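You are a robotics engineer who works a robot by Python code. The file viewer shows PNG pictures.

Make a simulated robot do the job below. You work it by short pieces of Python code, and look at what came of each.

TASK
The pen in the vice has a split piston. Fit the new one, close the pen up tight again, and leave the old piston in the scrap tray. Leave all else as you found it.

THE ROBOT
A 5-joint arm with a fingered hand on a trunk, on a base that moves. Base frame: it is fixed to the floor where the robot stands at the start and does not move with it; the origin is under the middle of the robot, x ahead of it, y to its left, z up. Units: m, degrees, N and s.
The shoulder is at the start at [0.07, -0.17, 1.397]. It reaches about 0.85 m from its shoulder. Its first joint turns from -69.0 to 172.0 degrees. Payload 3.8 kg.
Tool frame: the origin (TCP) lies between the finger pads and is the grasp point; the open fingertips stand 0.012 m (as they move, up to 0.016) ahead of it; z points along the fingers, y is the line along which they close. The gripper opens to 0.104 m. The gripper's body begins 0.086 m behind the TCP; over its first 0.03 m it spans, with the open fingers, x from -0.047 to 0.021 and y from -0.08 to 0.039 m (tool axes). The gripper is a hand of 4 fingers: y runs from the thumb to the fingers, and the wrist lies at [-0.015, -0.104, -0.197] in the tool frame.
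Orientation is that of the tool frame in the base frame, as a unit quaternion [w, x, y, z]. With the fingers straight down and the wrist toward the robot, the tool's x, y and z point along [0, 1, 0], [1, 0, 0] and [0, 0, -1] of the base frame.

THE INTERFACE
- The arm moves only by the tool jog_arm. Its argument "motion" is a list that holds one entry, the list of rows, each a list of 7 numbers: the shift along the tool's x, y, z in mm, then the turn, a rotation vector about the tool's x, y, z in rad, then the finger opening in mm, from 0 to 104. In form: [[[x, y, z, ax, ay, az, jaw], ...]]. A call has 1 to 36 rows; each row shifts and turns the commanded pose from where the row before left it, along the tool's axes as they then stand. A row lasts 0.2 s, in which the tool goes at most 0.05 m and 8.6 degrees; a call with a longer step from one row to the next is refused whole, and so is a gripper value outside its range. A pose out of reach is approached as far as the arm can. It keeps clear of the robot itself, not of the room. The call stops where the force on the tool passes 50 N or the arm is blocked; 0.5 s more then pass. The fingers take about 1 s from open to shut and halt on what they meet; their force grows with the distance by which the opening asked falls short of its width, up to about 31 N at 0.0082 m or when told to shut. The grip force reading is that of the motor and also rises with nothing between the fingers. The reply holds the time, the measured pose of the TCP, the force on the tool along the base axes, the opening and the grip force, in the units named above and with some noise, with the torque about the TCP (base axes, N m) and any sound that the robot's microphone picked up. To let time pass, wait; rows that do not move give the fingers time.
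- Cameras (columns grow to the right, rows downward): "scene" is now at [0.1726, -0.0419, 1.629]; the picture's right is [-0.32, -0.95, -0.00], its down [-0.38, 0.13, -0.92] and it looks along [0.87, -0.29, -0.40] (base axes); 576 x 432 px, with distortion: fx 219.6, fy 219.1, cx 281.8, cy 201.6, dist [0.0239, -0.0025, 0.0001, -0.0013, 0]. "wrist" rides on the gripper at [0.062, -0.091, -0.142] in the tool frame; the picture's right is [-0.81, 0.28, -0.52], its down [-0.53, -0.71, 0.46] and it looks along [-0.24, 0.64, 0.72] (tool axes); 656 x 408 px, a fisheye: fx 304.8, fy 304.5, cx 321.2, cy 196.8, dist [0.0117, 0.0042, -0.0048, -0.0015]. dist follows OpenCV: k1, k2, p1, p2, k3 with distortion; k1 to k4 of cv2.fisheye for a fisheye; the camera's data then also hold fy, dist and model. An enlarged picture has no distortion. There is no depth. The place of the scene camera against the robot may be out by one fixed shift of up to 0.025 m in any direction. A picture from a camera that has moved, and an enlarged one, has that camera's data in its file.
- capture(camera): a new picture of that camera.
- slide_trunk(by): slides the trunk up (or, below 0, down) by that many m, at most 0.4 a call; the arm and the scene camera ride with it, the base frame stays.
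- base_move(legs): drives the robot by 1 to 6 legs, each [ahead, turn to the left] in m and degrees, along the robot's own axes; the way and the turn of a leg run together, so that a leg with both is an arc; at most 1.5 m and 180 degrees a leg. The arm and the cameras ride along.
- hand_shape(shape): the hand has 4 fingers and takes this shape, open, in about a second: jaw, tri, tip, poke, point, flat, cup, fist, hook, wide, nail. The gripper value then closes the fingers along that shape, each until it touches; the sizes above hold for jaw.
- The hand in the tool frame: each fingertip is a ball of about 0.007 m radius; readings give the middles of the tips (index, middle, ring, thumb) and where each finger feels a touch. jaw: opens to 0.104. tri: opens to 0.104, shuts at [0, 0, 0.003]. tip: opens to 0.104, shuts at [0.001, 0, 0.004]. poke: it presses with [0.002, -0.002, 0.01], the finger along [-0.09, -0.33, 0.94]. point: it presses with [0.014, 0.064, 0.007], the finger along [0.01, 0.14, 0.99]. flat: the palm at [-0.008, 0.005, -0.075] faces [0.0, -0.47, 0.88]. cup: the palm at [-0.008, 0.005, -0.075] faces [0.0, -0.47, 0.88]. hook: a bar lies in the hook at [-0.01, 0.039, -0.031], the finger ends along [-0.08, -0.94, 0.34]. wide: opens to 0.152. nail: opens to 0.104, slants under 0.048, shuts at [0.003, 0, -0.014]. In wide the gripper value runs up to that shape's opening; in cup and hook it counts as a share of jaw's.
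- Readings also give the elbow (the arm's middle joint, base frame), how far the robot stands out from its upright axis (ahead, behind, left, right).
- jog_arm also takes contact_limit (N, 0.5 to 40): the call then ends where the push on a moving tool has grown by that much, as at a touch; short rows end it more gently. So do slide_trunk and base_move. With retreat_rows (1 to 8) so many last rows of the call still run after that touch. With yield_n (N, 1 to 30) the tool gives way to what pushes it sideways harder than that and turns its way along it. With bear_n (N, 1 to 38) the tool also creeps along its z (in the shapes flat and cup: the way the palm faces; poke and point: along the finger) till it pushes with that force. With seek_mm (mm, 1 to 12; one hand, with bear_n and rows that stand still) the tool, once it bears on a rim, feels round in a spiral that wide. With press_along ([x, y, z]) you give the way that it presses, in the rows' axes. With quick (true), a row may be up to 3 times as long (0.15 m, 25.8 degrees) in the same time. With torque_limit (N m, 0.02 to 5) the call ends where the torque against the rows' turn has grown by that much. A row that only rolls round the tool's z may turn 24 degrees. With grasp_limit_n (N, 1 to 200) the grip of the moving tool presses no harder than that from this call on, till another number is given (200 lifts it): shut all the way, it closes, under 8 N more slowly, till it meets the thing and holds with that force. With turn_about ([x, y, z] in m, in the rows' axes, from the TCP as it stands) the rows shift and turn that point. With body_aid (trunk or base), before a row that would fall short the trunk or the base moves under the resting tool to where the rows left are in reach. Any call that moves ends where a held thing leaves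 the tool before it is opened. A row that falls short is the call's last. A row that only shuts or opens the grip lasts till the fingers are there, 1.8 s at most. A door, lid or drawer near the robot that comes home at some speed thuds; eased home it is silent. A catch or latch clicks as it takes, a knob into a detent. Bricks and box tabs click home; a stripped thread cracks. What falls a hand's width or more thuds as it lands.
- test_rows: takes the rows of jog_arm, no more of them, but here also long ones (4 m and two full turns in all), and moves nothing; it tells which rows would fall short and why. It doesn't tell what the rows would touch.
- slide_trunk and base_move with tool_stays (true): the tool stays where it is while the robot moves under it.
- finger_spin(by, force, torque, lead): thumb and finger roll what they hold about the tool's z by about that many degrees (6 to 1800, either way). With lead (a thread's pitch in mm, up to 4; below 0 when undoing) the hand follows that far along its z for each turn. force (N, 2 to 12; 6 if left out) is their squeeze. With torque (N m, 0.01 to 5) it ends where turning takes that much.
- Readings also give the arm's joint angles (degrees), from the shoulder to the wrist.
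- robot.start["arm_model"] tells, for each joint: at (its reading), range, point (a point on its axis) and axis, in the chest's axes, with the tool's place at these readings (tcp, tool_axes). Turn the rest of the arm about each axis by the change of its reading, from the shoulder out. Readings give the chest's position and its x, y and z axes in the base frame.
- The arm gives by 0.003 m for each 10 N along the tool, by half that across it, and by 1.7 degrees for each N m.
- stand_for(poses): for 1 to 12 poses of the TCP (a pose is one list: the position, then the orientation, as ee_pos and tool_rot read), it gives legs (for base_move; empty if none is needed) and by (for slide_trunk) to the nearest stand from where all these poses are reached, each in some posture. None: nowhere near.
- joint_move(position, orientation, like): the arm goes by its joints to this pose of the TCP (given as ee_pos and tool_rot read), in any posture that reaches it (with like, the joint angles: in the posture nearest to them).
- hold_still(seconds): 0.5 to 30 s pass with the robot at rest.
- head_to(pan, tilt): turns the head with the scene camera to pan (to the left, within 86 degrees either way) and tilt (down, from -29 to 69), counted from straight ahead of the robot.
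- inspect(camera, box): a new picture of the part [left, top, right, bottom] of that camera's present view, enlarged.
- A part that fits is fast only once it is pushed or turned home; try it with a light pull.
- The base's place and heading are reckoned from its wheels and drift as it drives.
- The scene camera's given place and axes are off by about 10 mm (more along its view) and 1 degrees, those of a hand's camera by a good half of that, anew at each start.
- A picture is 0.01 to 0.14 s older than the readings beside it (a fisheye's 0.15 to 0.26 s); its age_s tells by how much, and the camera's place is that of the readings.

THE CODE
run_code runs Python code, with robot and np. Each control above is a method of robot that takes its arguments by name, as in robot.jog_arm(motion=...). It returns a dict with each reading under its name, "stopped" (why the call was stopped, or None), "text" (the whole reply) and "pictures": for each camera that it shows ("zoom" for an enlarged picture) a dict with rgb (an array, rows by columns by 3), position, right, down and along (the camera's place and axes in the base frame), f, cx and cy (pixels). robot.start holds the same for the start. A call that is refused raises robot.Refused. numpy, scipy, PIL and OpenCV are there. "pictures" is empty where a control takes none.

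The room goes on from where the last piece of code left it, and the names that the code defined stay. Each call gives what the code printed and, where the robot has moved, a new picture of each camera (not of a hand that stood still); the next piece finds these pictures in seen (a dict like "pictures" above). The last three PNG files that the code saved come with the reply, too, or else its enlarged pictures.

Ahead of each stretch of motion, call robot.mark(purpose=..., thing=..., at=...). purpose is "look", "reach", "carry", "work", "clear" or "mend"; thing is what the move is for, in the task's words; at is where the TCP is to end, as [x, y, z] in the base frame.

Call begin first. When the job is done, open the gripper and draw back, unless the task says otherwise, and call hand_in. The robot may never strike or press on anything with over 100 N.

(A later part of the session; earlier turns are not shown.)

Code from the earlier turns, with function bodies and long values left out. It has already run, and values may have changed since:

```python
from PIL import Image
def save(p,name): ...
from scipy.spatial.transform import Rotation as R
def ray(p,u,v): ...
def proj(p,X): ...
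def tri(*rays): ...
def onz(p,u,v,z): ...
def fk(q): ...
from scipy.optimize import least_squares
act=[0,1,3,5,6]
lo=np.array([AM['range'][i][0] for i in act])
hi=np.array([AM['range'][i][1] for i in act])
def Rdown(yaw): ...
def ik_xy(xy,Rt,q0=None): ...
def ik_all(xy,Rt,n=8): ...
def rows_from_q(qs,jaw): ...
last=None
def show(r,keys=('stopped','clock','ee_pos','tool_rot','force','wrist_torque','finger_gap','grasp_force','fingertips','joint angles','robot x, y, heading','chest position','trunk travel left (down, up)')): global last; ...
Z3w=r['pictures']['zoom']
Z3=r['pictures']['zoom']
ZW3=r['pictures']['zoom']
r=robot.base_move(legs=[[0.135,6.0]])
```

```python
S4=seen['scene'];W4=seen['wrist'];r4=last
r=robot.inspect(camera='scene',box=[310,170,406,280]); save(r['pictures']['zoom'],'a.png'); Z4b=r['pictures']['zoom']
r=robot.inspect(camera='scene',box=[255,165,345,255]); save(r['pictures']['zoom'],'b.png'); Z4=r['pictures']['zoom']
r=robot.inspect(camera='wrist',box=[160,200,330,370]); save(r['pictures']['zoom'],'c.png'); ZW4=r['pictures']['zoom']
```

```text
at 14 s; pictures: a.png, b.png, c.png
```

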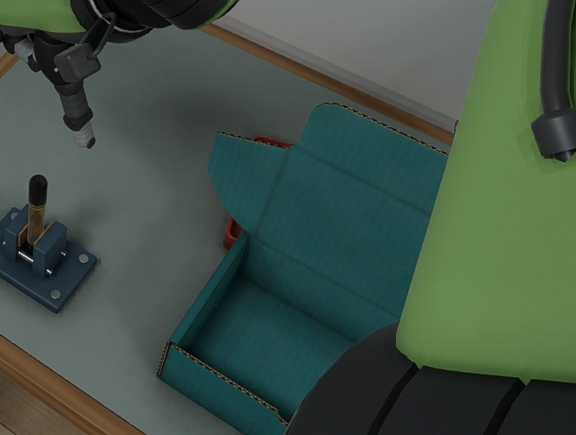

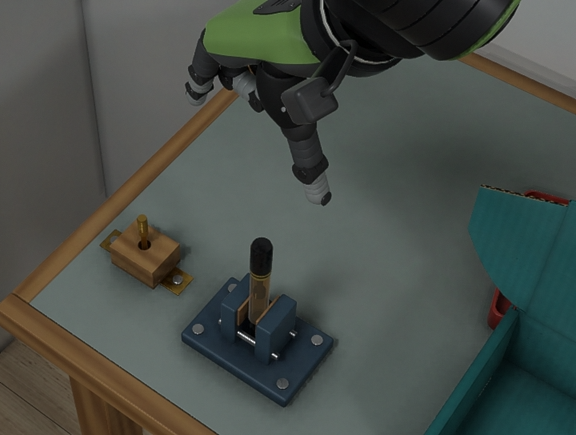

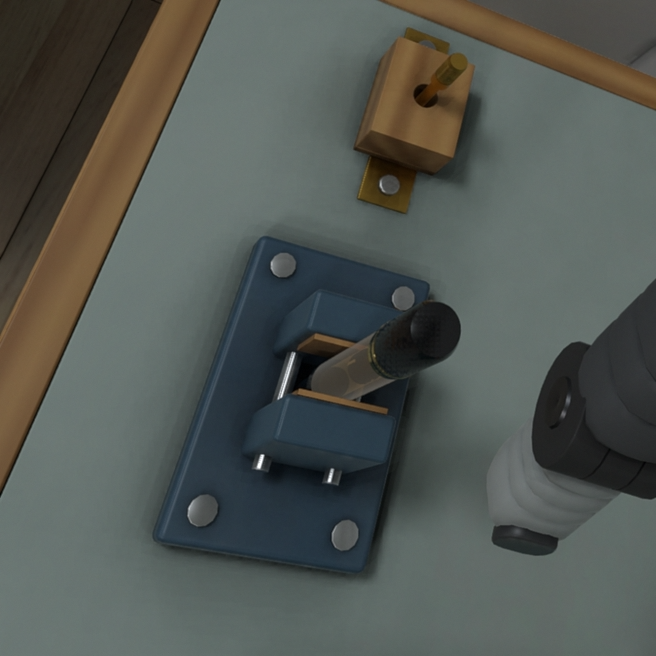

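```python
from PIL import ImageDraw
def Rq(q): return R.from_quat([q[1],q[2],q[3],q[0]]).as_matrix()
def tips_w(r): return np.array(r['ee_pos'])+np.array(r['fingertips'])@Rq(r['tool_rot']).T
def circ(p,X,rad,n=48):
    d=X-p['position'];d/=np.linalg.norm(d);a=np.cross(d,[0,0.3,1]);a/=np.linalg.norm(a);b=np.cross(d,a)
    t=np.linspace(0,2*np.pi,n);return proj(p,X+rad*(np.outer(np.cos(t),a)+np.outer(np.sin(t),b)))
def overlay(p,curves,name,gain=1.6,scale=1):
    im=Image.fromarray(np.clip(255*(p['rgb']/255.)**(1/gain),0,255).astype(np.uint8))
    if scale!=1: im=im.resize((int(im.width*scale),int(im.height*scale)),Image.BICUBIC)
    d=ImageDraw.Draw(im)
    for c in curves:
        c=(np.atleast_2d(c)+.5)*scale-.5
        if len(c)==1: d.line([c[0,0]-4,c[0,1],c[0,0]+4,c[0,1]],fill='red');d.line([c[0,0],c[0,1]-4,c[0,0],c[0,1]+4],fill='red')
        else: d.line([tuple(x) for x in c],fill='red')
    im.save(name)
def zoom_at(cam,u,v,w):
    return robot.inspect(camera=cam,box=[int(u-w/2),int(v-w/2),int(u+w/2),int(v+w/2)])['pictures']['zoom']
T=tips_w(r4); uv=proj(W4,T); print(uv)
ZI4=zoom_at('wrist',*uv[0],70); ZT4=zoom_at('wrist',*uv[3],80)
overlay(ZI4,[circ(ZI4,T[0],.007)],'a.png');overlay(ZT4,[circ(ZT4,T[3],.007)],'b.png')
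uvs=proj(S4,T);ZF4=zoom_at('scene',*uvs.mean(0),56); overlay(ZF4,[circ(ZF4,t,.007) for t in T],'c.png')
print(ZI4['f'],ZT4['f'],ZF4['f'],ZF4['rgb'].shape)
```

```text
[[345.7649 185.2154]
 [390.8381 234.0691]
 [425.5613 250.8571]
 [291.3434 348.503 ]]
2447.2 1849.2 1703.6 (435, 576, 3)
at 14 s; pictures: a.png, b.png, c.png
```

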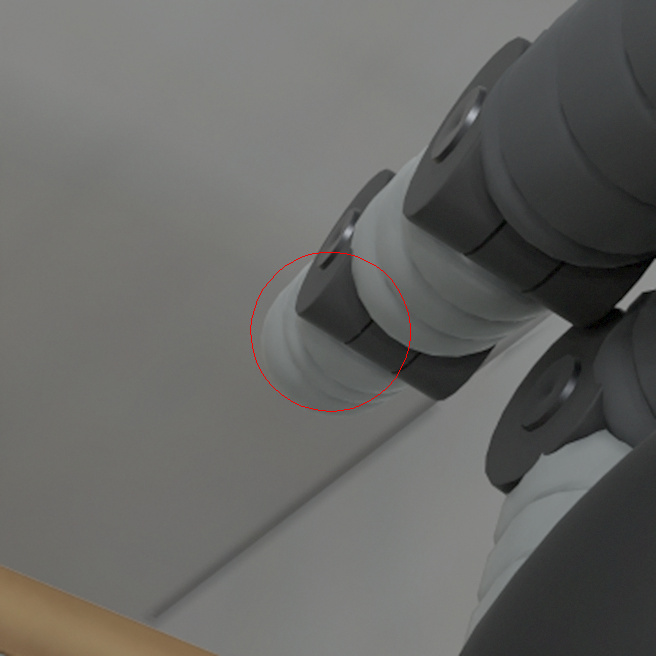

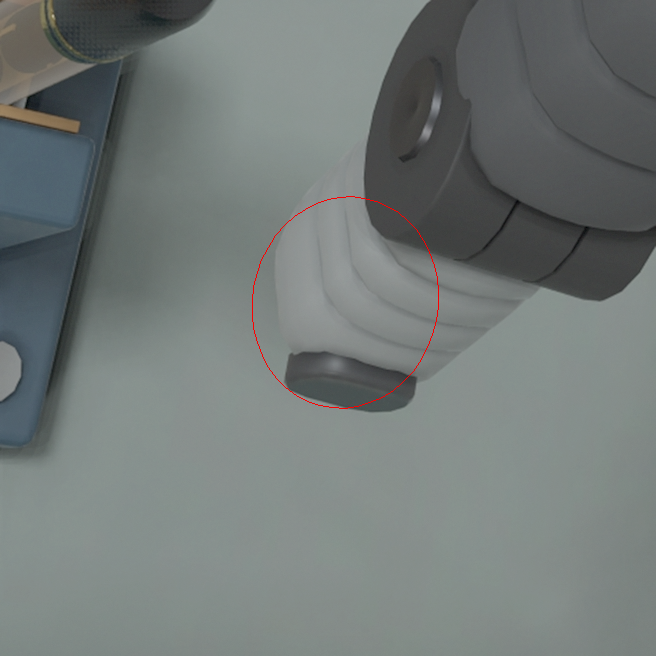

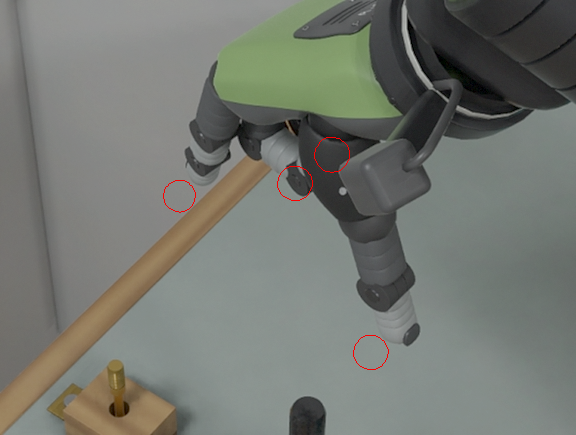

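```python
def corr(p,c):
    # c: 3 shift (camera axes, m), 3 rotation (camera axes, rad)
    A=np.stack([p['right'],p['down'],p['along']],1)
    U,_,Vt=np.linalg.svd(A);A=U@Vt
    B=A@R.from_rotvec(c[3:6]).as_matrix()
    q={k:v for k,v in p.items()}
    q['position']=np.array(p['position'])+A@c[:3];q['right'],q['down'],q['along']=B.T
    return q
obs=[] # (pic, cam, stand, name, u, v, sigma_px)
def add(p,cam,stand,d,s=1.5):
    for k,v in d.items(): obs.append((p,cam,stand,k,v[0],v[1],v[2] if len(v)>2 else s))
add(ZW3,'w',3,dict(s1=(233,309),s2=(185,520),s3=(335,560),bs=(333,256),hole=(367,154),ptop=(403,92),dome=(429,229,3)))
add(Z3,'s',3,dict(s1=(241,302),s2=(400,384),s3=(464,303),bs=(206,221),hole=(137,160),ptop=(122,105),dome=(322,124,3)))
add(ZW4,'w',4,dict(s1=(282,264),s2=(202,510),s3=(344,535),s4=(403,298),bs=(388,184),hole=(426,95),ptop=(458,62),dome=(432,331,3)))
add(Z4,'s',4,dict(s1=(197,328),s2=(283,383),s3=(317,339),s4=(233,287,2),bs=(177,280),hole=(144,244),ptop=(142,217),dome=(261,248,2)))
fixed={}
fixed['ti4']=T[0];fixed['tt4']=T[3]
add(ZI4,'w',4,dict(ti4=(338,335,10)));add(ZT4,'w',4,dict(tt4=(362,300,14)))
add(ZF4,'s',4,dict(ti4=(203,170,4),tt4=(399,328,4)))
def BA(verbose=True,stand_sig=0.003):
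    names=sorted({o[3] for o in obs}-set(fixed))
    X0=[]
    for n in names:
        rs=[ray(o[0],o[4],o[5]) for o in obs if o[3]==n]
        X0.append(tri(*rs)[0] if len(rs)>1 else rs[0][0]+rs[0][1]*.2)
    def unpack(x): return x[:6],x[6:12],x[12:15],dict(zip(names,x[15:].reshape(-1,3)))
    def res(x):
        cw,cs,d3,P=unpack(x);P={**P,**fixed};out=[]
        for p,cam,st,n,u,v,s in obs:
            X=P[n].copy()
            if st==3: X=X+np.array([d3[0],d3[1],0])+d3[2]*np.cross([0,0,1],X-np.array([.58,.09,0]))
            out+=list((proj(corr(p,cw if cam=='w' else cs),X)[0]-[u,v])/s)
        out+=list(cw[:3]/.004)+list(cw[3:]/np.radians(.4))+list(cs[:3]/.018)+list(cs[3:]/np.radians(.8))+list(d3/[stand_sig,stand_sig,np.radians(.3)])
        zs=[P[k][2] for k in('s1','s2','s3','s4')];out+=list((zs-np.mean(zs))/.0003)
        out+=list((P['ptop'][:2]-P['hole'][:2])/.0015)
        return np.array(out)
    s=least_squares(res,np.r_[np.zeros(15),np.ravel(X0)],x_scale=.001)
    cw,cs,d3,P=unpack(s.x);C=np.linalg.inv(s.jac.T@s.jac);sd=np.sqrt(np.diag(C))
    if verbose:
        print('cost',s.cost,'n',len(s.fun));print('cw',cw[:3]*1000,np.degrees(cw[3:]),'sd',sd[:3]*1000,np.degrees(sd[3:6]));print('cs',cs[:3]*1000,np.degrees(cs[3:]),'d3',d3)
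        for i,n in enumerate(names): print(n,P[n],sd[15+3*i:18+3*i]*1000)
    return cw,cs,P,s
cw,cs,P,s=BA()
```

```text
cost 6.489914828418217 n 89
cw [-0.9589  0.6224 -0.5251] [0.2555 0.0482 0.1727] sd [1.2539 1.2695 1.9413] [0.2792 0.3164 0.3043]
cs [-0.1288 10.3982 11.2369] [ 0.0189 -0.8337  0.3166] d3 [ 0.0008 -0.0006 -0.0015]
bs [ 1.3772 -0.0077  0.8424] [3.8976 1.6227 6.8846]
dome [ 1.2935 -0.0549  0.9802] [2.6139 1.2485 4.7685]
hole [1.4071 0.0134 0.8667] [4.1387 1.5819 6.4786]
ptop [1.4066 0.0135 0.9058] [4.0828 1.4444 5.8613]
s1 [ 1.315  -0.0078  0.8546] [2.9193 1.5397 6.2817]
s2 [ 1.243  -0.059   0.8546] [2.1827 1.7021 6.2757]
s3 [ 1.273  -0.1012  0.8546] [2.5218 2.0497 6.2813]
s4 [ 1.3451 -0.0504  0.8546] [3.3266 1.7253 6.2846]
at 14 s; pictures: none, as the robot has not moved
```

```python
def chest(r):
    A=np.array(r['chest axes']).T;U,_,Vt=np.linalg.svd(A);return np.array(r['chest position']),U@Vt
def head_yaw(r):
    A=chest(r)[1];return np.degrees(np.arctan2(A[1,0],A[0,0]))
HY=head_yaw(r4); print(HY)
RH=R.from_euler('z',HY,degrees=True).as_matrix()
def tool_yaw(Rm): return np.degrees(np.arctan2(Rm[1,1],Rm[0,1]))
def ease(n):
    t=np.linspace(0,1,n+1);return t*t*(3-2*t)
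def plan_xy(r,d_world,yaw=None,n=4,jaw=None,jaw0=None):
    # rows on the arm's own manifold: fingers straight down, shift d_world in x,y, tool yaw (in the robot's frame) to yaw
    q0=np.array(r['joint angles'],float);p0,R0,_=fk(q0);y0=tool_yaw(R0)
    q0=ik_xy(p0[:2],Rdown(y0),q0)[0];p0=fk(q0)[0]
    if yaw is None: yaw=y0
    d=(RH.T@np.array([d_world[0],d_world[1],0]))[:2]
    qs=[q0];e=ease(n)
    for t in e[1:]:
        q,z,err=ik_xy(p0[:2]+d*t,Rdown(y0+(yaw-y0)*t),qs[-1]);assert err<2e-3,('unreachable',t,err);qs.append(q)
    j0=r['finger_gap']*1000 if jaw0 is None else jaw0
    js=[min(104,j0+(jaw-j0)*t) for t in e[1:]]
    return rows_from_q(qs,js),qs,fk(qs[-1])[0][2]-p0[2]
rows,qs,dz=plan_xy(r4,P['dome'][:2]-np.array(r4['ee_pos'][:2]),n=4,jaw=44)
print(np.array(rows),dz); print(robot.test_rows(motion=[rows])['text'])
robot.mark(purpose='reach',thing='end cap of the pen',at=[1.2935,-0.055,0.978])
r=robot.jog_arm(motion=[rows]); print(r['ee_pos'],r['stopped'],r['chest position'])
r=robot.slide_trunk(by=1.04-r['ee_pos'][2]); show(r)
```

```text
24.099198950261666
[[-1.564  -0.2761  0.5098  0.     -0.      0.     94.5406]
 [-3.4408 -0.6074  1.1044 -0.      0.     -0.     73.95  ]
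 [-3.4408 -0.6074  1.0798 -0.     -0.      0.     53.3594]
 [-1.564  -0.2761  0.4824  0.      0.     -0.     44.    ]] -0.0031763944620875617
every row is in reach
fingertips at the last pose, as now bent (base frame): [[1.347, -0.031, 1.104], [1.294, -0.064, 1.153], [1.298, -0.08, 1.161], [1.239, -0.079, 1.104]]
[1.2934, -0.0558, 1.1046] None [0.7046, 0.1372, 1.4762]
clock: 16.2
ee_pos: [1.2937, -0.0547, 1.0407]
tool_rot: [-0.001, 0.544, 0.839, 0.0]
force: [0.2, 0.6, -1.2]
wrist_torque: [-0.03, -0.01, 0.0]
finger_gap: 0.041
grasp_force: 0.1
shape: tip
fingertips: [[0.0004, 0.0283, 0.0034], [-0.0087, -0.0033, -0.0472], [-0.0251, -0.0084, -0.0549], [-0.0002, -0.0301, 0.0033]]
joint angles: [-53.0, 115.0, 0.0, 106.2, 0.0, -16.2, 115.0]
elbow: [1.0864, -0.214, 1.4753]
trunk travel left (down, up): [-0.864, 0.076]
robot x, y, heading: [0.706, 0.136, 24.2]
stands out: [0.51, 0.272, 0.309, 0.55]
chest position: [0.7052, 0.1383, 1.4116]
chest axes: [[0.9129, 0.4083, 0.0], [-0.4083, 0.9129, 0.0001], [0.0001, -0.0001, 1.0]]
head pan, tilt: [-42.1, 50.1]
at 16 s; pictures: scene, wrist
```

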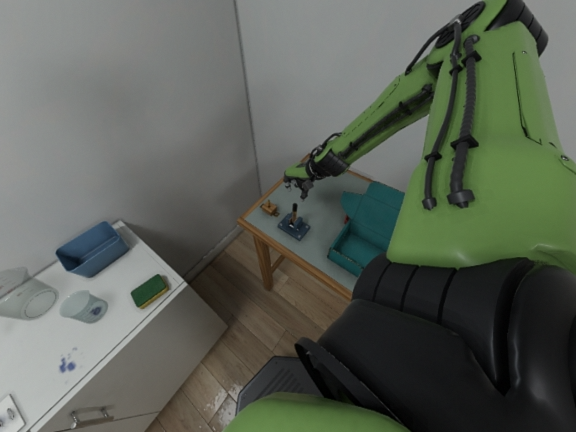

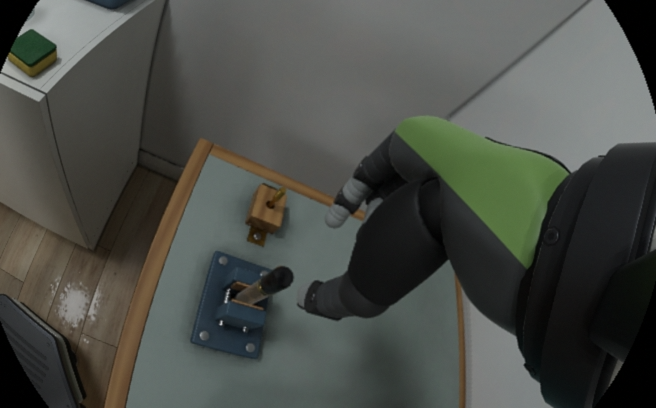

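```python
S5=seen['scene'];W5=seen['wrist'];r5=last
ZW5=robot.inspect(camera='wrist',box=[180,175,365,360])['pictures']['zoom']
T5=tips_w(r5)
overlay(ZW5,[proj(corr(ZW5,cw),v) for v in P.values() if v[2]<1]+[circ(corr(ZW5,cw),T5[i],.007) for i in(0,3)],'a.png',scale=1.5)
Z5=robot.inspect(camera='scene',box=[250,170,330,245])['pictures']['zoom']
overlay(Z5,[proj(corr(Z5,cs),v) for v in P.values() if v[2]<1]+[circ(corr(Z5,cs),T5[i],.007) for i in(0,3)],'b.png',scale=1.5)
ZW5c=zoom_at('wrist',265,287,80);overlay(ZW5c,[proj(corr(ZW5c,cw),P['dome'])],'c.png')
print({k:proj(corr(ZW5,cw),v)[0] for k,v in P.items()})
print({k:proj(corr(Z5,cs),v)[0] for k,v in P.items()})
```

```text
{'bs': array([314.1111, 192.4444]), 'dome': array([389.2623, 318.7325]), 'hole': array([355.1922,  95.3269]), 'ptop': array([393.8176,  51.7727]), 's1': array([200.9867, 270.7971]), 's2': array([112.2224, 540.9469]), 's3': array([272.8966, 571.8266]), 's4': array([333.722 , 312.3319])}
{'bs': array([210.0253, 255.9907]), 'dome': array([318.0049, 205.2301]), 'hole': array([168.3592, 211.2283]), 'ptop': array([165.2065, 176.2664]), 's1': array([236.0205, 315.2503]), 's2': array([344.2245, 382.1288]), 's3': array([387.3281, 328.3173]), 's4': array([281.1009, 265.2567])}
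at 16 s; pictures: a.png, b.png, c.png
```

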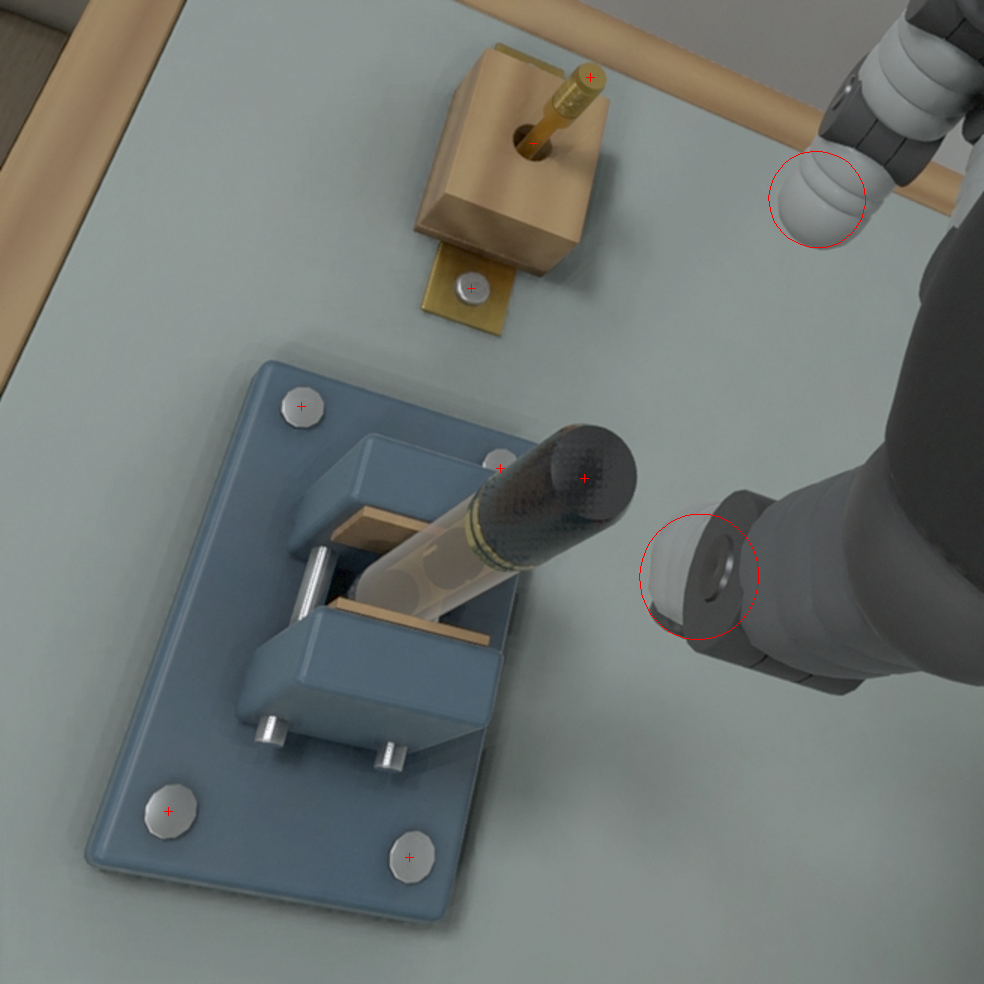

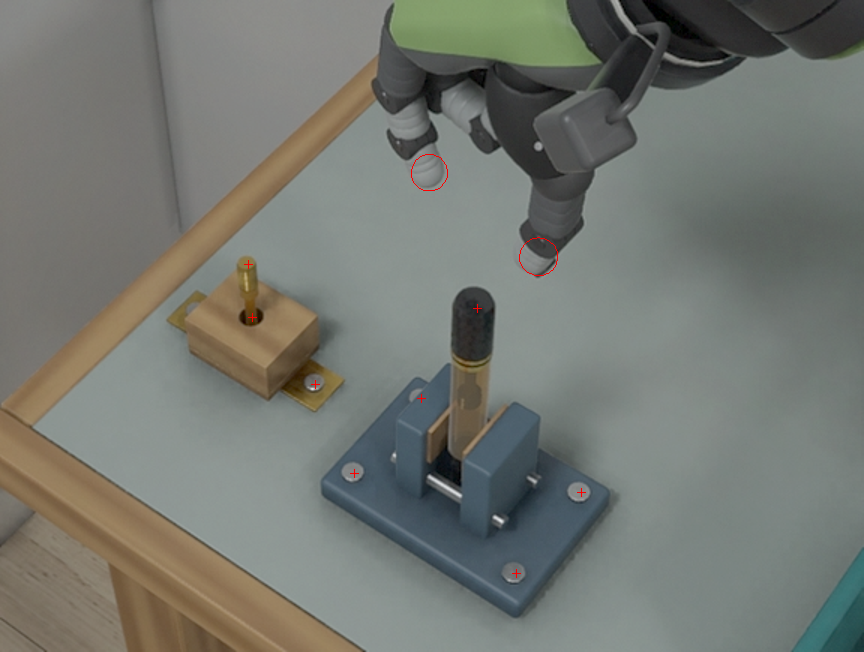

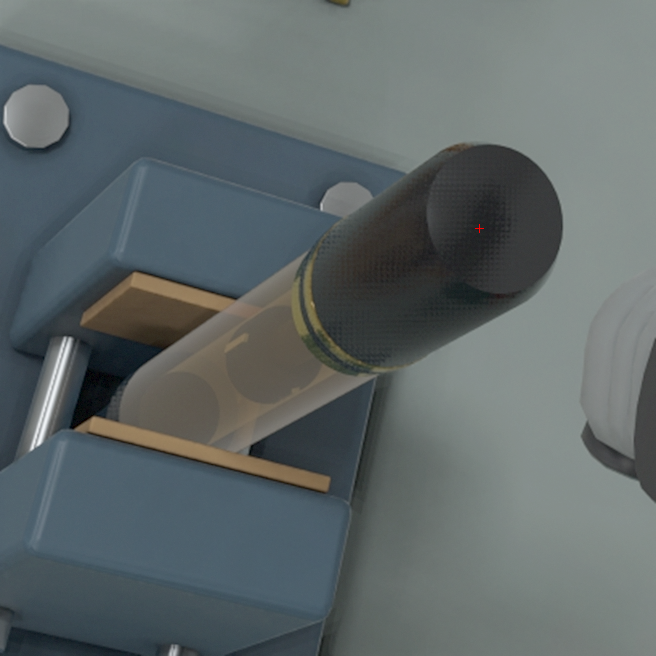

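```python
def sc(d,s): return {k:((v[0]+.5)/s-.5,(v[1]+.5)/s-.5,*v[2:]) for k,v in d.items()}
add(ZW5,'w',4,sc(dict(s1=(302.5,407),s2=(171,811),s3=(412,857),bs=(473,288),hole=(532.5,142),ptop=(591,76)),1.5),1.5)
add(Z5,'s',4,sc(dict(s1=(352,471),s2=(513,572),s3=(579,492),bs=(314,382),hole=(251,316),ptop=(247,262),ctop=(473.5,301,2)),1.5),1.5)
add(ZW5c,'w',4,dict(ctop=(495,218,3),s1=(37,116,3)))
add(ZW4,'w',4,dict(ctop=(437,330,2)));add(ZW3,'w',3,dict(ctop=(433,224,3)))
obs[:]=[o for o in obs if o[3]!='dome']
fixed['ti5']=T5[0];fixed['tt5']=T5[3]
add(ZW5,'w',4,sc(dict(ti5=(822,203,4),tt5=(706,572,7)),1.5));add(Z5,'s',4,sc(dict(ti5=(428,173,2),tt5=(536,257,3)),1.5))
cw,cs,P,s=BA()
def ring(p,c,z,rad,n=60):
    t=np.linspace(0,2*np.pi,n);return proj(p,np.stack([c[0]+rad*np.cos(t),c[1]+rad*np.sin(t),z+0*t],1))
c=P['ctop'];pw=corr(ZW5c,cw);ps=corr(Z5,cs)
overlay(ZW5c,[ring(pw,c,c[2],.0062),ring(pw,c,c[2]-.031,.0082)],'a.png',scale=1.5)
overlay(Z5,[ring(ps,c,c[2],.0062),ring(ps,c,c[2]-.031,.0082)],'b.png',scale=2)
```

```text
cost 10.999333370041564 n 123
cw [-1.5588  0.6871 -0.761 ] [0.3679 0.151  0.1961] sd [0.8434 0.9629 1.7822] [0.2117 0.2235 0.2399]
cs [ 3.6434 12.9722 12.9082] [ 0.206  -1.0708  0.33  ] d3 [ 0.0004 -0.0007 -0.0019]
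bs [ 1.3769 -0.0073  0.8449] [2.8773 0.9812 3.8794]
ctop [ 1.293  -0.0544  0.9849] [1.9587 0.6621 2.969 ]
hole [1.4063 0.0139 0.8692] [2.9241 1.0476 3.4659]
ptop [1.4057 0.0138 0.9083] [2.8583 0.9812 3.157 ]
s1 [ 1.3148 -0.0075  0.8565] [2.2604 0.8578 3.6826]
s2 [ 1.2432 -0.0584  0.8565] [1.7436 0.9286 3.69  ]
s3 [ 1.2732 -0.1004  0.8565] [1.9796 1.071  3.6921]
s4 [ 1.3449 -0.0498  0.8565] [2.5604 1.1105 3.6975]
at 16 s; pictures: a.png, b.png
```

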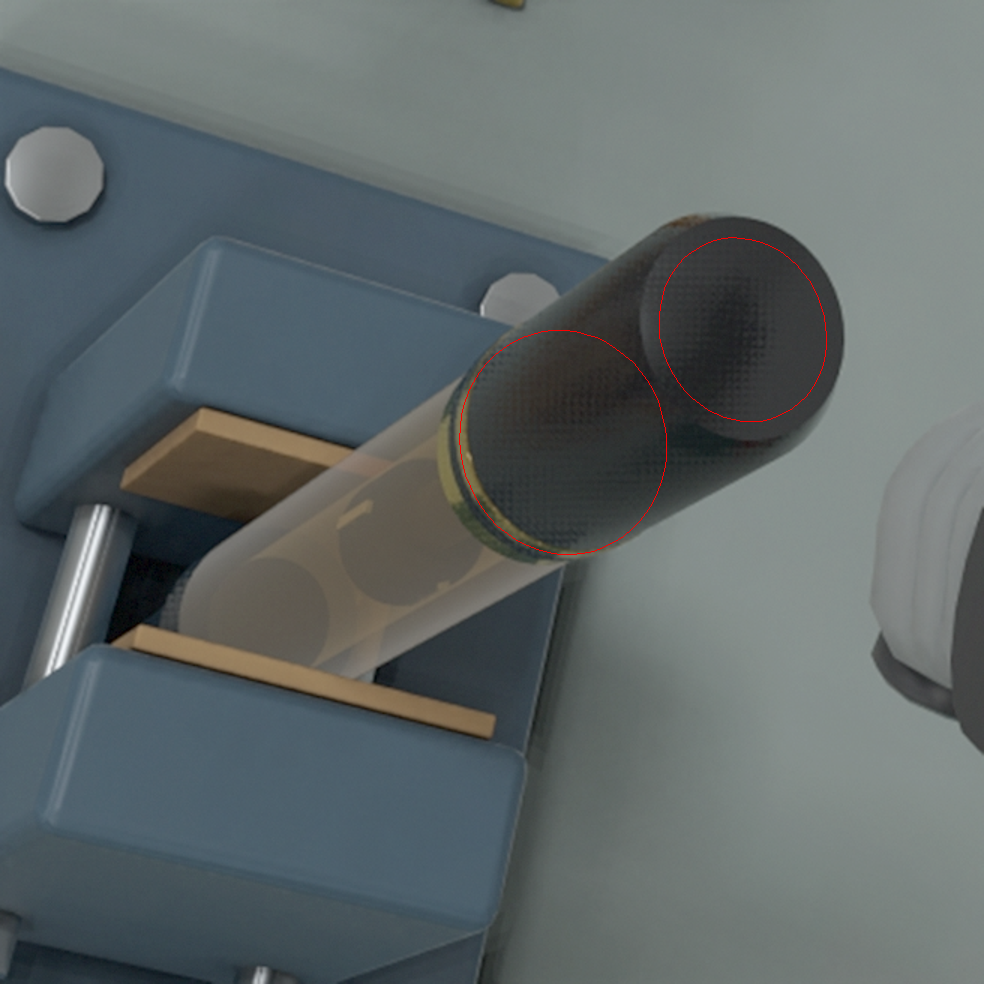

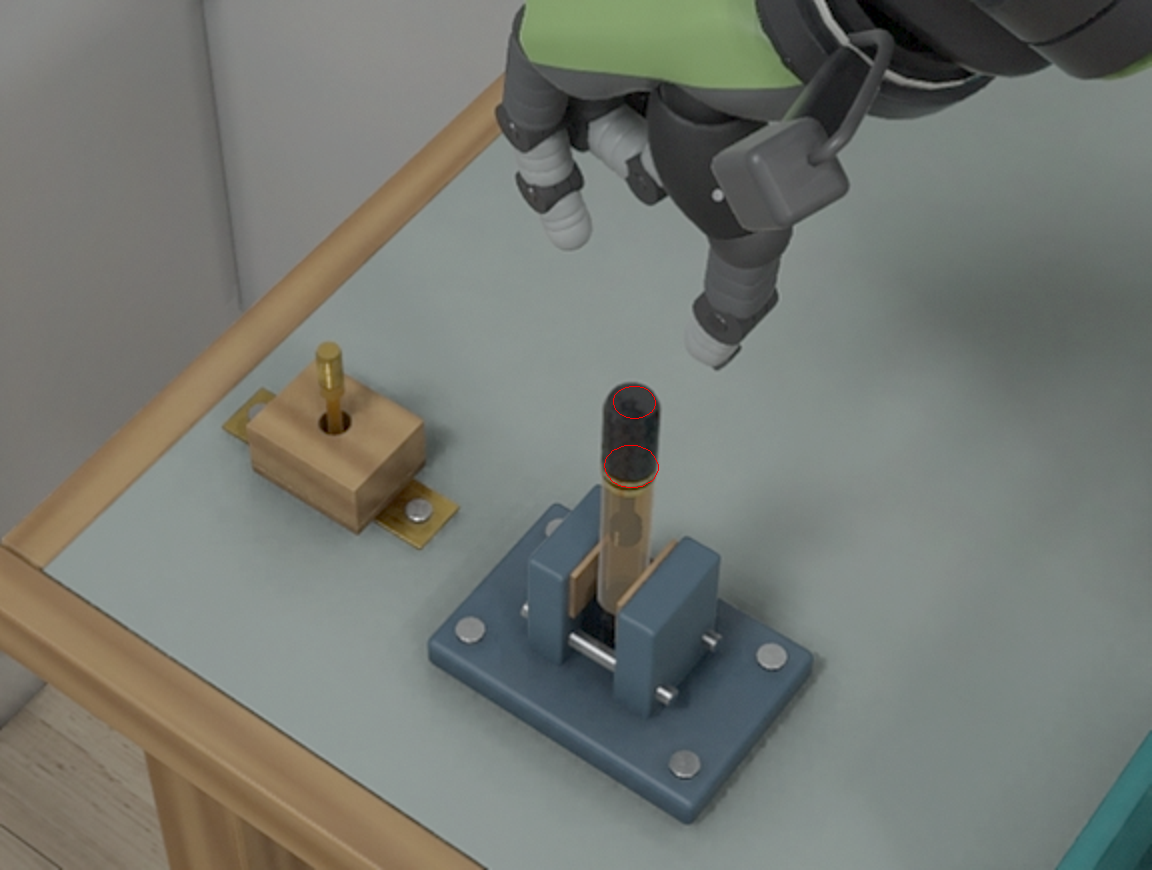

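```python
r=robot.slide_trunk(by=0.975-r5['ee_pos'][2],contact_limit=4); show(r); r6=r
ZW6=zoom_at('wrist',318,256,130);T6=tips_w(r6);pw=corr(ZW6,cw)
overlay(ZW6,[ring(pw,c,c[2],.0075),ring(pw,c,c[2]-.032,.0084),ring(pw,c,T6[0][2],.0084)]+[circ(pw,T6[i],.007) for i in(0,3)],'a.png',scale=1.5)
Z6=zoom_at('scene',*proj(corr(robot.capture(camera='scene')['pictures']['scene'],cs),c-[0,0,.015])[0],50);ps=corr(Z6,cs)
overlay(Z6,[ring(ps,c,c[2],.0075),ring(ps,c,c[2]-.032,.0084)]+[circ(ps,T6[i],.007) for i in(0,3)],'b.png',scale=1.5)
```

```text
clock: 21.0
ee_pos: [1.2941, -0.0541, 0.9747]
tool_rot: [-0.001, 0.544, 0.839, -0.001]
force: [-0.3, 0.4, 0.8]
wrist_torque: [-0.01, 0.02, 0.01]
finger_gap: 0.041
grasp_force: 0.0
shape: tip
fingertips: [[0.0004, 0.0283, 0.0034], [-0.0087, -0.0033, -0.0472], [-0.0251, -0.0084, -0.0549], [-0.0002, -0.0301, 0.0033]]
joint angles: [-53.2, 115.2, 0.0, 106.2, 0.0, -16.2, 115.3]
elbow: [1.0852, -0.214, 1.411]
trunk travel left (down, up): [-0.799, 0.141]
robot x, y, heading: [0.706, 0.136, 24.2]
stands out: [0.509, 0.272, 0.309, 0.549]
chest position: [0.7043, 0.1383, 1.3478]
chest axes: [[0.9129, 0.4083, 0.0], [-0.4083, 0.9129, 0.0002], [0.0001, -0.0002, 1.0]]
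head pan, tilt: [-42.1, 50.1]
at 21 s; pictures: scene, wrist, a.png, b.png
```

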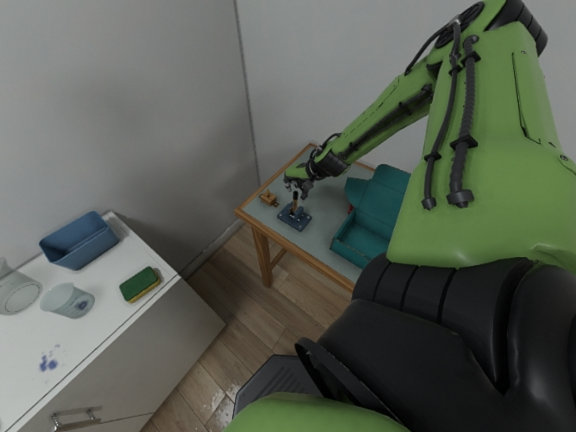

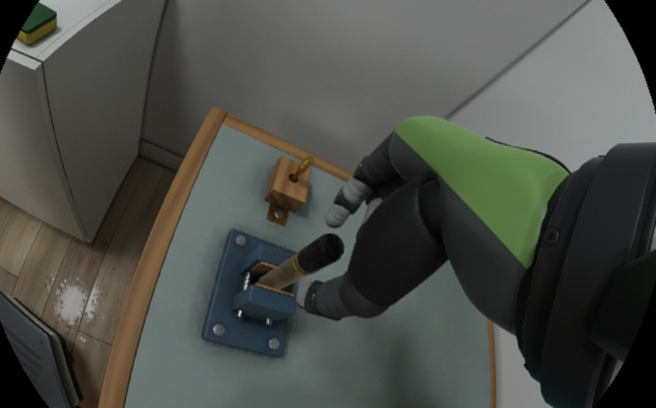

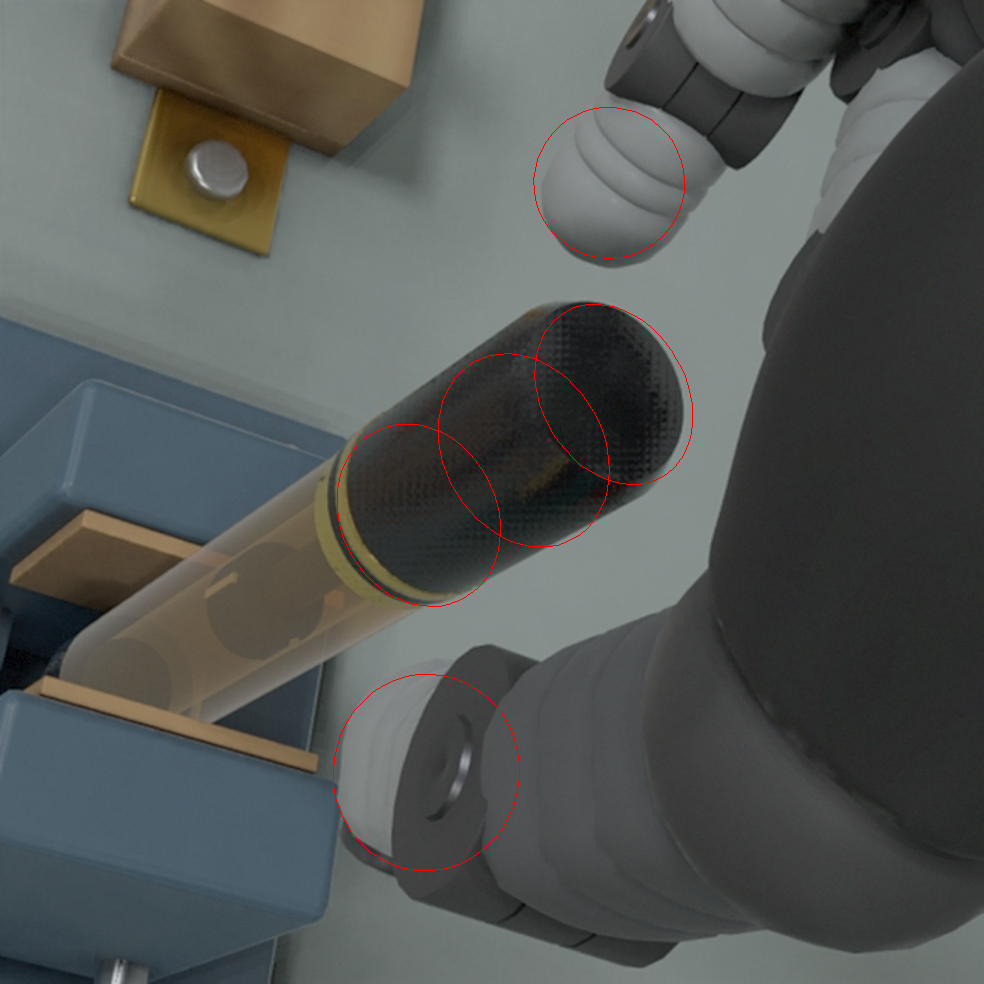

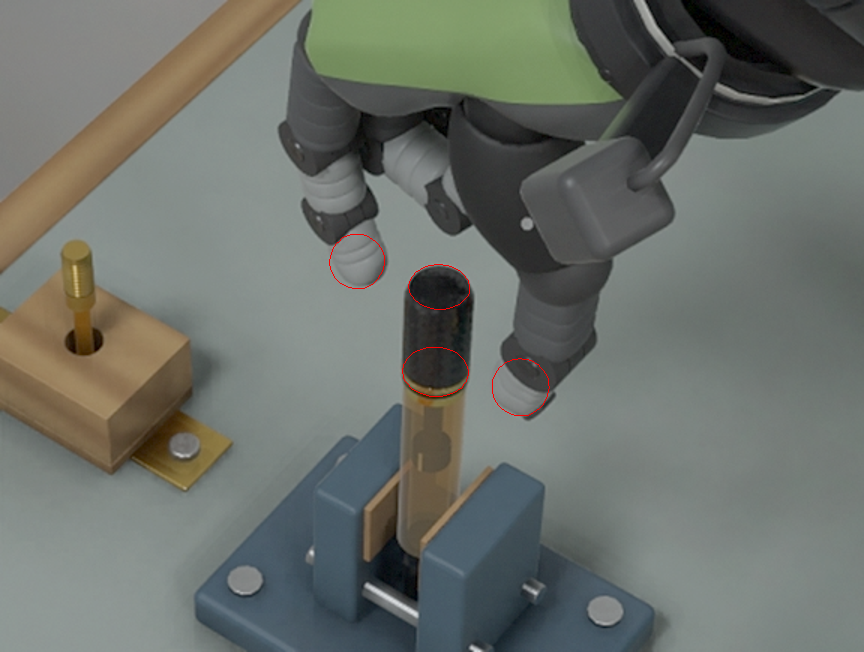

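```python
robot.mark(purpose='work',thing='end cap of the pen',at=[1.294,-0.054,0.978])
r=robot.finger_spin(by=-1080,force=8,lead=-1.0); show(r); r7=r
def look(r,cc=None,zb=None,rad=.0081,name='',ww=130,extra=()):
    T=tips_w(r)
    Zw=zoom_at('wrist',318,256,ww);pw=corr(Zw,cw)
    cur=lambda p:[ring(p,a,b,d) for a,b,d in extra]
    overlay(Zw,cur(pw),'a.png',scale=1.5)
    Sx=robot.capture(camera='scene')['pictures']['scene']
    Zs=zoom_at('scene',*proj(corr(Sx,cs),np.array(r['ee_pos'])-[0,0,.02])[0],50);ps=corr(Zs,cs)
    overlay(Zs,cur(ps),'b.png',scale=1.5)
    return Zw,Zs
ZW7,Z7=look(r,extra=[(c,c[2]-.032,.0082)])
```

```text
clock: 24.8
ee_pos: [1.2942, -0.0542, 0.9754]
tool_rot: [-0.001, 0.544, 0.839, -0.001]
force: [1.8, 0.8, 0.4]
mean force: [2.11, 1.16, 0.21]
wrist_torque: [0.0, -0.04, 0.03]
finger_gap: 0.0101
grasp_force: 8.2
shape: tip
fingertips: [[0.0008, 0.0119, 0.0054], [-0.0083, -0.0019, -0.0583], [-0.0257, -0.0042, -0.0658], [0.0004, -0.0155, 0.0031]]
touch: [[0.0011, 0.0067, 0.0048], -, -, [-0.0001, -0.0113, 0.0032]]
joint angles: [-53.1, 115.1, 0.0, 106.2, 0.0, -16.2, 115.2]
elbow: [1.0864, -0.2173, 1.4113]
trunk travel left (down, up): [-0.799, 0.141]
robot x, y, heading: [0.706, 0.136, 24.2]
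stands out: [0.502, 0.272, 0.309, 0.55]
chest position: [0.7066, 0.1376, 1.3481]
chest axes: [[0.9128, 0.4083, -0.0007], [-0.4083, 0.9128, 0.0004], [0.0008, -0.0001, 1.0]]
head pan, tilt: [-42.1, 50.1]
fingers rolled: 0.0
strokes: 0
stopped: the wrist has no room to roll
at 25 s; pictures: scene, wrist, a.png, b.png
```

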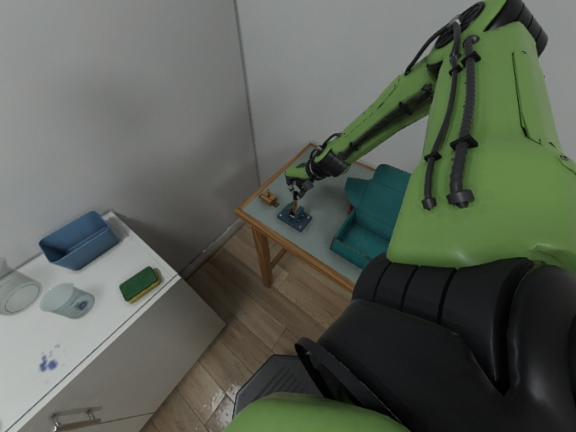

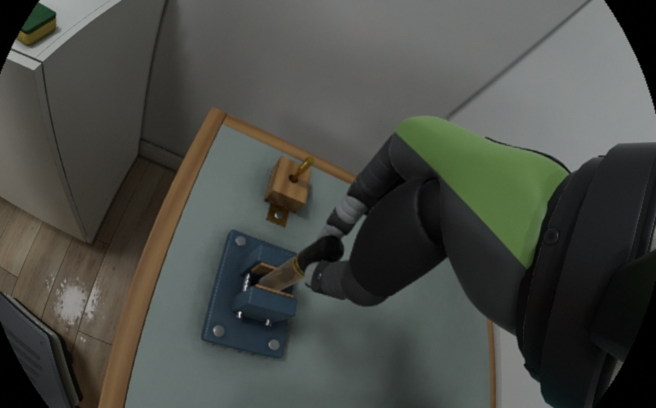

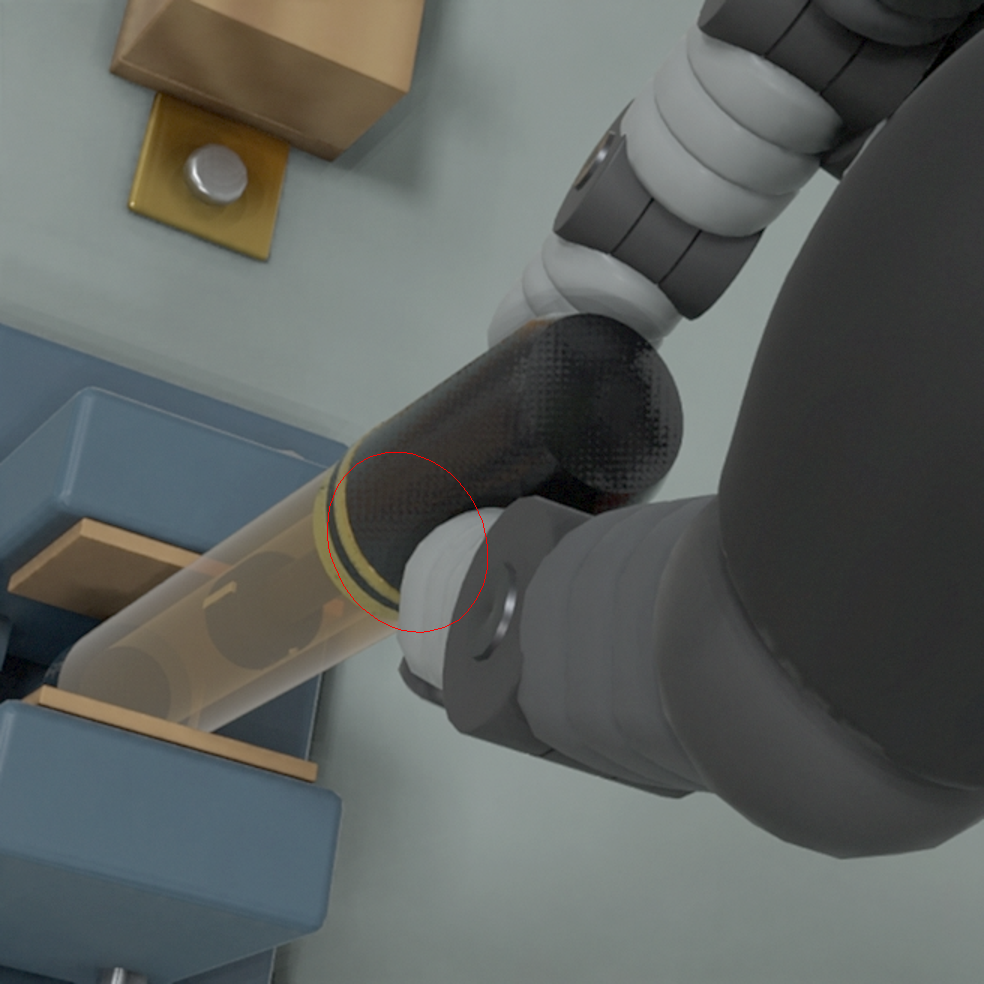

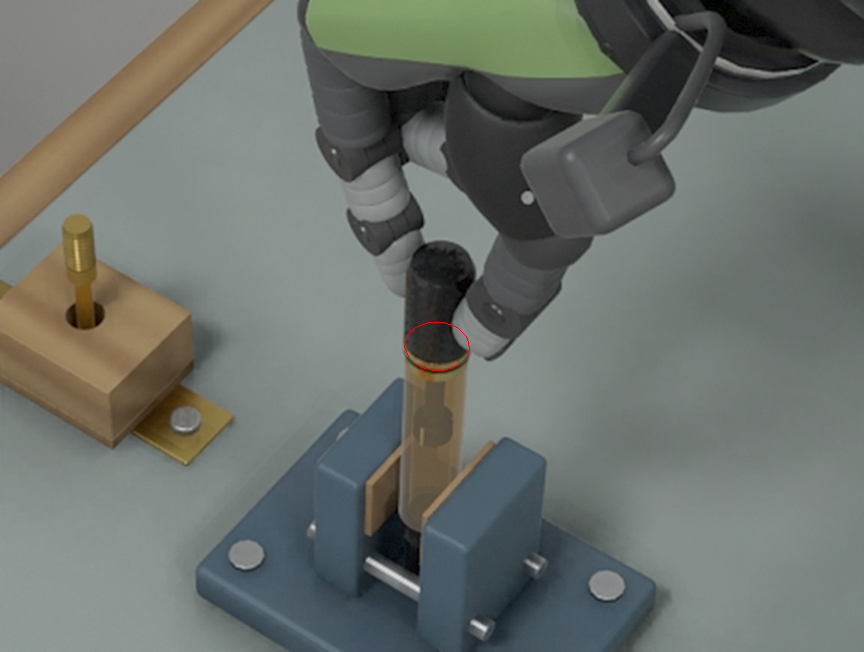

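```python
def zcurve(xy,yaws,q0=None):
    out={};q=np.array(r7['joint angles']) if q0 is None else q0
    qz,z,e=ik_xy(np.array(xy),Rdown(0),q);
    for seq in ([y for y in yaws if y>=0],[y for y in yaws if y<0][::-1]):
        q=qz
        for y in seq:
            q,z,e=ik_xy(np.array(xy),Rdown(y),q);out[y]=z if e<1e-3 else np.nan
    return np.array([out[y] for y in yaws])
yaws=list(range(-50,71,10))
print('       ',yaws)
for x in (0.37,0.385,0.40,0.415):
    for y in (-0.47,-0.44,-0.41,-0.38,-0.35):
        z=zcurve([x,y],yaws);z0=z[yaws.index(10)]
        print(x,y,round(z0,3),np.round((z-z0)*1000,1))
```

```text
[-50, -40, -30, -20, -10, 0, 10, 20, 30, 40, 50, 60, 70]
0.37 -0.47 -0.44 [ nan  nan  5.6  4.  -0.2 -2.   0.   5.3 13.4 23.5 34.8 46.2 56.4]
0.37 -0.44 -0.438 [ nan  nan 10.  10.2  4.5  0.4  0.   3.1  9.  17.1 26.5 36.3 45.4]
0.37 -0.41 -0.431 [ nan  nan 10.6 15.3  9.1  2.9  0.   0.7  4.5 10.7 18.5 26.9 34.9]
0.37 -0.38 -0.42 [ nan  nan  nan 18.1 13.3  5.4  0.  -1.8 -0.2  4.1 10.3 17.4 24.6]
0.37 -0.35 -0.405 [ nan  nan  nan 16.2 16.   7.7  0.  -4.3 -5.1 -2.8  1.8  7.8 14.3]
0.385 -0.47 -0.429 [ nan  nan -2.1  1.  -1.2 -2.2  0.   5.5 13.9 24.5 36.4 48.7 59.9]
0.385 -0.44 -0.426 [ nan  nan -0.   6.   3.1  0.1  0.   3.2  9.4 17.9 27.9 38.5 48.4]
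0.385 -0.41 -0.42 [ nan  nan  nan  9.4  7.   2.4  0.   0.9  4.9 11.5 19.8 29.  37.9]
0.385 -0.38 -0.409 [ nan  nan  nan  9.7  9.9  4.5  0.  -1.4  0.5  5.1 11.8 19.8 27.8]
0.385 -0.35 -0.395 [ nan  nan  nan  4.6 10.9  6.1  0.  -3.6 -3.9 -1.2  4.  10.8 18.2]
0.4 -0.47 -0.417 [  nan   nan -11.4  -3.4  -3.   -2.8   0.    5.9  14.8  26.1  38.9  52.3
  64.8]
0.4 -0.44 -0.415 [ nan  nan  nan  0.5  0.9 -0.6  0.   3.6 10.3 19.4 30.2 41.8 52.9]
0.4 -0.41 -0.409 [ nan  nan  nan  2.1  3.9  1.4  0.   1.4  5.9 13.1 22.1 32.2 42.2]
0.4 -0.38 -0.399 [ nan  nan  nan  0.1  5.7  3.1  0.  -0.7  1.8  7.  14.5 23.4 32.5]
0.4 -0.35 -0.385 [ nan  nan  nan -8.   5.   4.   0.  -2.5 -2.1  1.3  7.3 15.1 23.7]
0.415 -0.47 -0.405 [  nan   nan -21.9  -8.8  -5.5  -3.7   0.    6.6  16.2  28.4  42.4  57.2
  71.4]
0.415 -0.44 -0.403 [ nan  nan  nan -6.2 -2.2 -1.6  0.   4.4 11.7 21.6 33.5 46.4 58.9]
0.415 -0.41 -0.398 [ nan  nan  nan -6.3  0.   0.   0.   2.3  7.5 15.5 25.5 36.8 48.2]
0.415 -0.38 -0.388 [  nan   nan   nan -10.5   0.6   1.2   0.    0.4   3.7   9.8  18.3  28.4
  38.9]
0.415 -0.35 -0.375 [  nan   nan   nan -21.4  -1.5   1.6   0.   -1.    0.4   4.9  12.   21.1
  31.2]
at 25 s; pictures: none, as the robot has not moved
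```

```python
def ik_lean(pos,yaw,q0):
    # TCP position fixed, pinch line level at this yaw, lean about the pinch line free
    q0=np.array(q0,float);yv=Rdown(yaw)[:,1]
    def f(x):
        q=q0.copy();q[act]=x;p,Rm,_=fk(q)
        return np.r_[(p-pos)*5,Rm[:,1]-yv]
    s=least_squares(f,np.clip(q0[act],lo+.1,hi-.1),bounds=(lo,hi),x_scale=57)
    q=q0.copy();q[act]=s.x;Rm=fk(q)[1]
    return q,np.degrees(R.from_matrix(Rdown(yaw).T@Rm).as_rotvec()[1]),np.linalg.norm(s.fun)
q7=np.array(r7['joint angles']);print(fk(q7)[0],RH.T@(np.array(r7['ee_pos'])-r7['chest position']))
for xy in ([0.458,-0.415],[0.43,-0.415],[0.405,-0.415],[0.405,-0.385],[0.385,-0.38]):
    qz,z,e=ik_xy(np.array(xy),Rdown(10),q7);pos=np.r_[xy,z];o={}
    for seq in (range(10,91,10),range(0,-41,-10)):
        q=qz
        for y in seq:
            q,l,e=ik_lean(pos,y,q);o[y]=round(l,1) if e<1e-3 else None
    print(xy,[(k,None if o[k] is None else float(o[k])) for k in sorted(o)])
```

```text
[ 0.4583 -0.4158 -0.3716] [ 0.4581 -0.415  -0.3727]
[0.458, -0.415] [(-40, 21.4), (-30, 19.9), (-20, 17.3), (-10, 12.7), (0, 6.9), (10, 0.0), (20, None), (30, None), (40, None), (50, None), (60, -47.9), (70, -50.3), (80, -65.5), (90, None)]
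[0.43, -0.415] [(-40, 30.9), (-30, 26.7), (-20, 18.2), (-10, 13.4), (0, 7.5), (10, 0.0), (20, None), (30, None), (40, None), (50, -40.1), (60, -35.1), (70, -40.3), (80, -54.3), (90, None)]
[0.405, -0.415] [(-40, 25.7), (-30, 20.0), (-20, 12.8), (-10, 5.8), (0, 1.6), (10, -0.0), (20, None), (30, None), (40, None), (50, -22.9), (60, -26.7), (70, -33.8), (80, -47.5), (90, None)]
[0.405, -0.385] [(-40, 28.5), (-30, 23.3), (-20, 16.7), (-10, 9.2), (0, 3.7), (10, -0.0), (20, -2.3), (30, None), (40, None), (50, None), (60, -23.4), (70, -29.2), (80, -39.7), (90, None)]
[0.385, -0.38] [(-40, 25.3), (-30, 20.7), (-20, 15.2), (-10, 9.6), (0, 4.5), (10, -0.0), (20, -4.3), (30, -9.1), (40, -16.3), (50, -11.7), (60, -16.9), (70, -23.3), (80, -33.0), (90, None)]
at 25 s; pictures: none, as the robot has not moved
```

```python
import re
def room(xy,y0=0,step=2.0):
    d=RH@np.r_[np.array(xy)-fk(q7)[0][:2],0]
    rows,qs,dz=plan_xy(r7,d[:2],yaw=y0,n=3,jaw=20)
    out=[]
    for sgn in (-1,1):
        t=robot.test_rows(motion=[rows+[[0,0,0,0,0,float(-sgn*np.radians(step)),20]]*30])['text']
        m=re.search(r'row (\d+)',t) if 'short' in t else None
        out.append(y0+sgn*step*((int(m.group(1))-4) if m else 30))
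    return out
for x in (0.395,0.402,0.409,0.416):
    print(x,[(y,room([x,y])) for y in (-0.435,-0.42,-0.405,-0.39,-0.375)])
```

```text
0.395 [(-0.435, [-46.0, 60.0]), (-0.42, [-60.0, 60.0]), (-0.405, [-44.0, 60.0]), (-0.39, [-60.0, 60.0]), (-0.375, [-60.0, 60.0])]
0.402 [(-0.435, [-46.0, 60.0]), (-0.42, [-60.0, 60.0]), (-0.405, [-44.0, 60.0]), (-0.39, [-60.0, 60.0]), (-0.375, [-60.0, 60.0])]
0.409 [(-0.435, [-48.0, 60.0]), (-0.42, [-60.0, 60.0]), (-0.405, [-46.0, 60.0]), (-0.39, [-60.0, 60.0]), (-0.375, [-60.0, 60.0])]
0.416 [(-0.435, [-50.0, 60.0]), (-0.42, [-60.0, 60.0]), (-0.405, [-60.0, 60.0]), (-0.39, [-60.0, 60.0]), (-0.375, [-60.0, 60.0])]
at 25 s; pictures: scene, wrist
```

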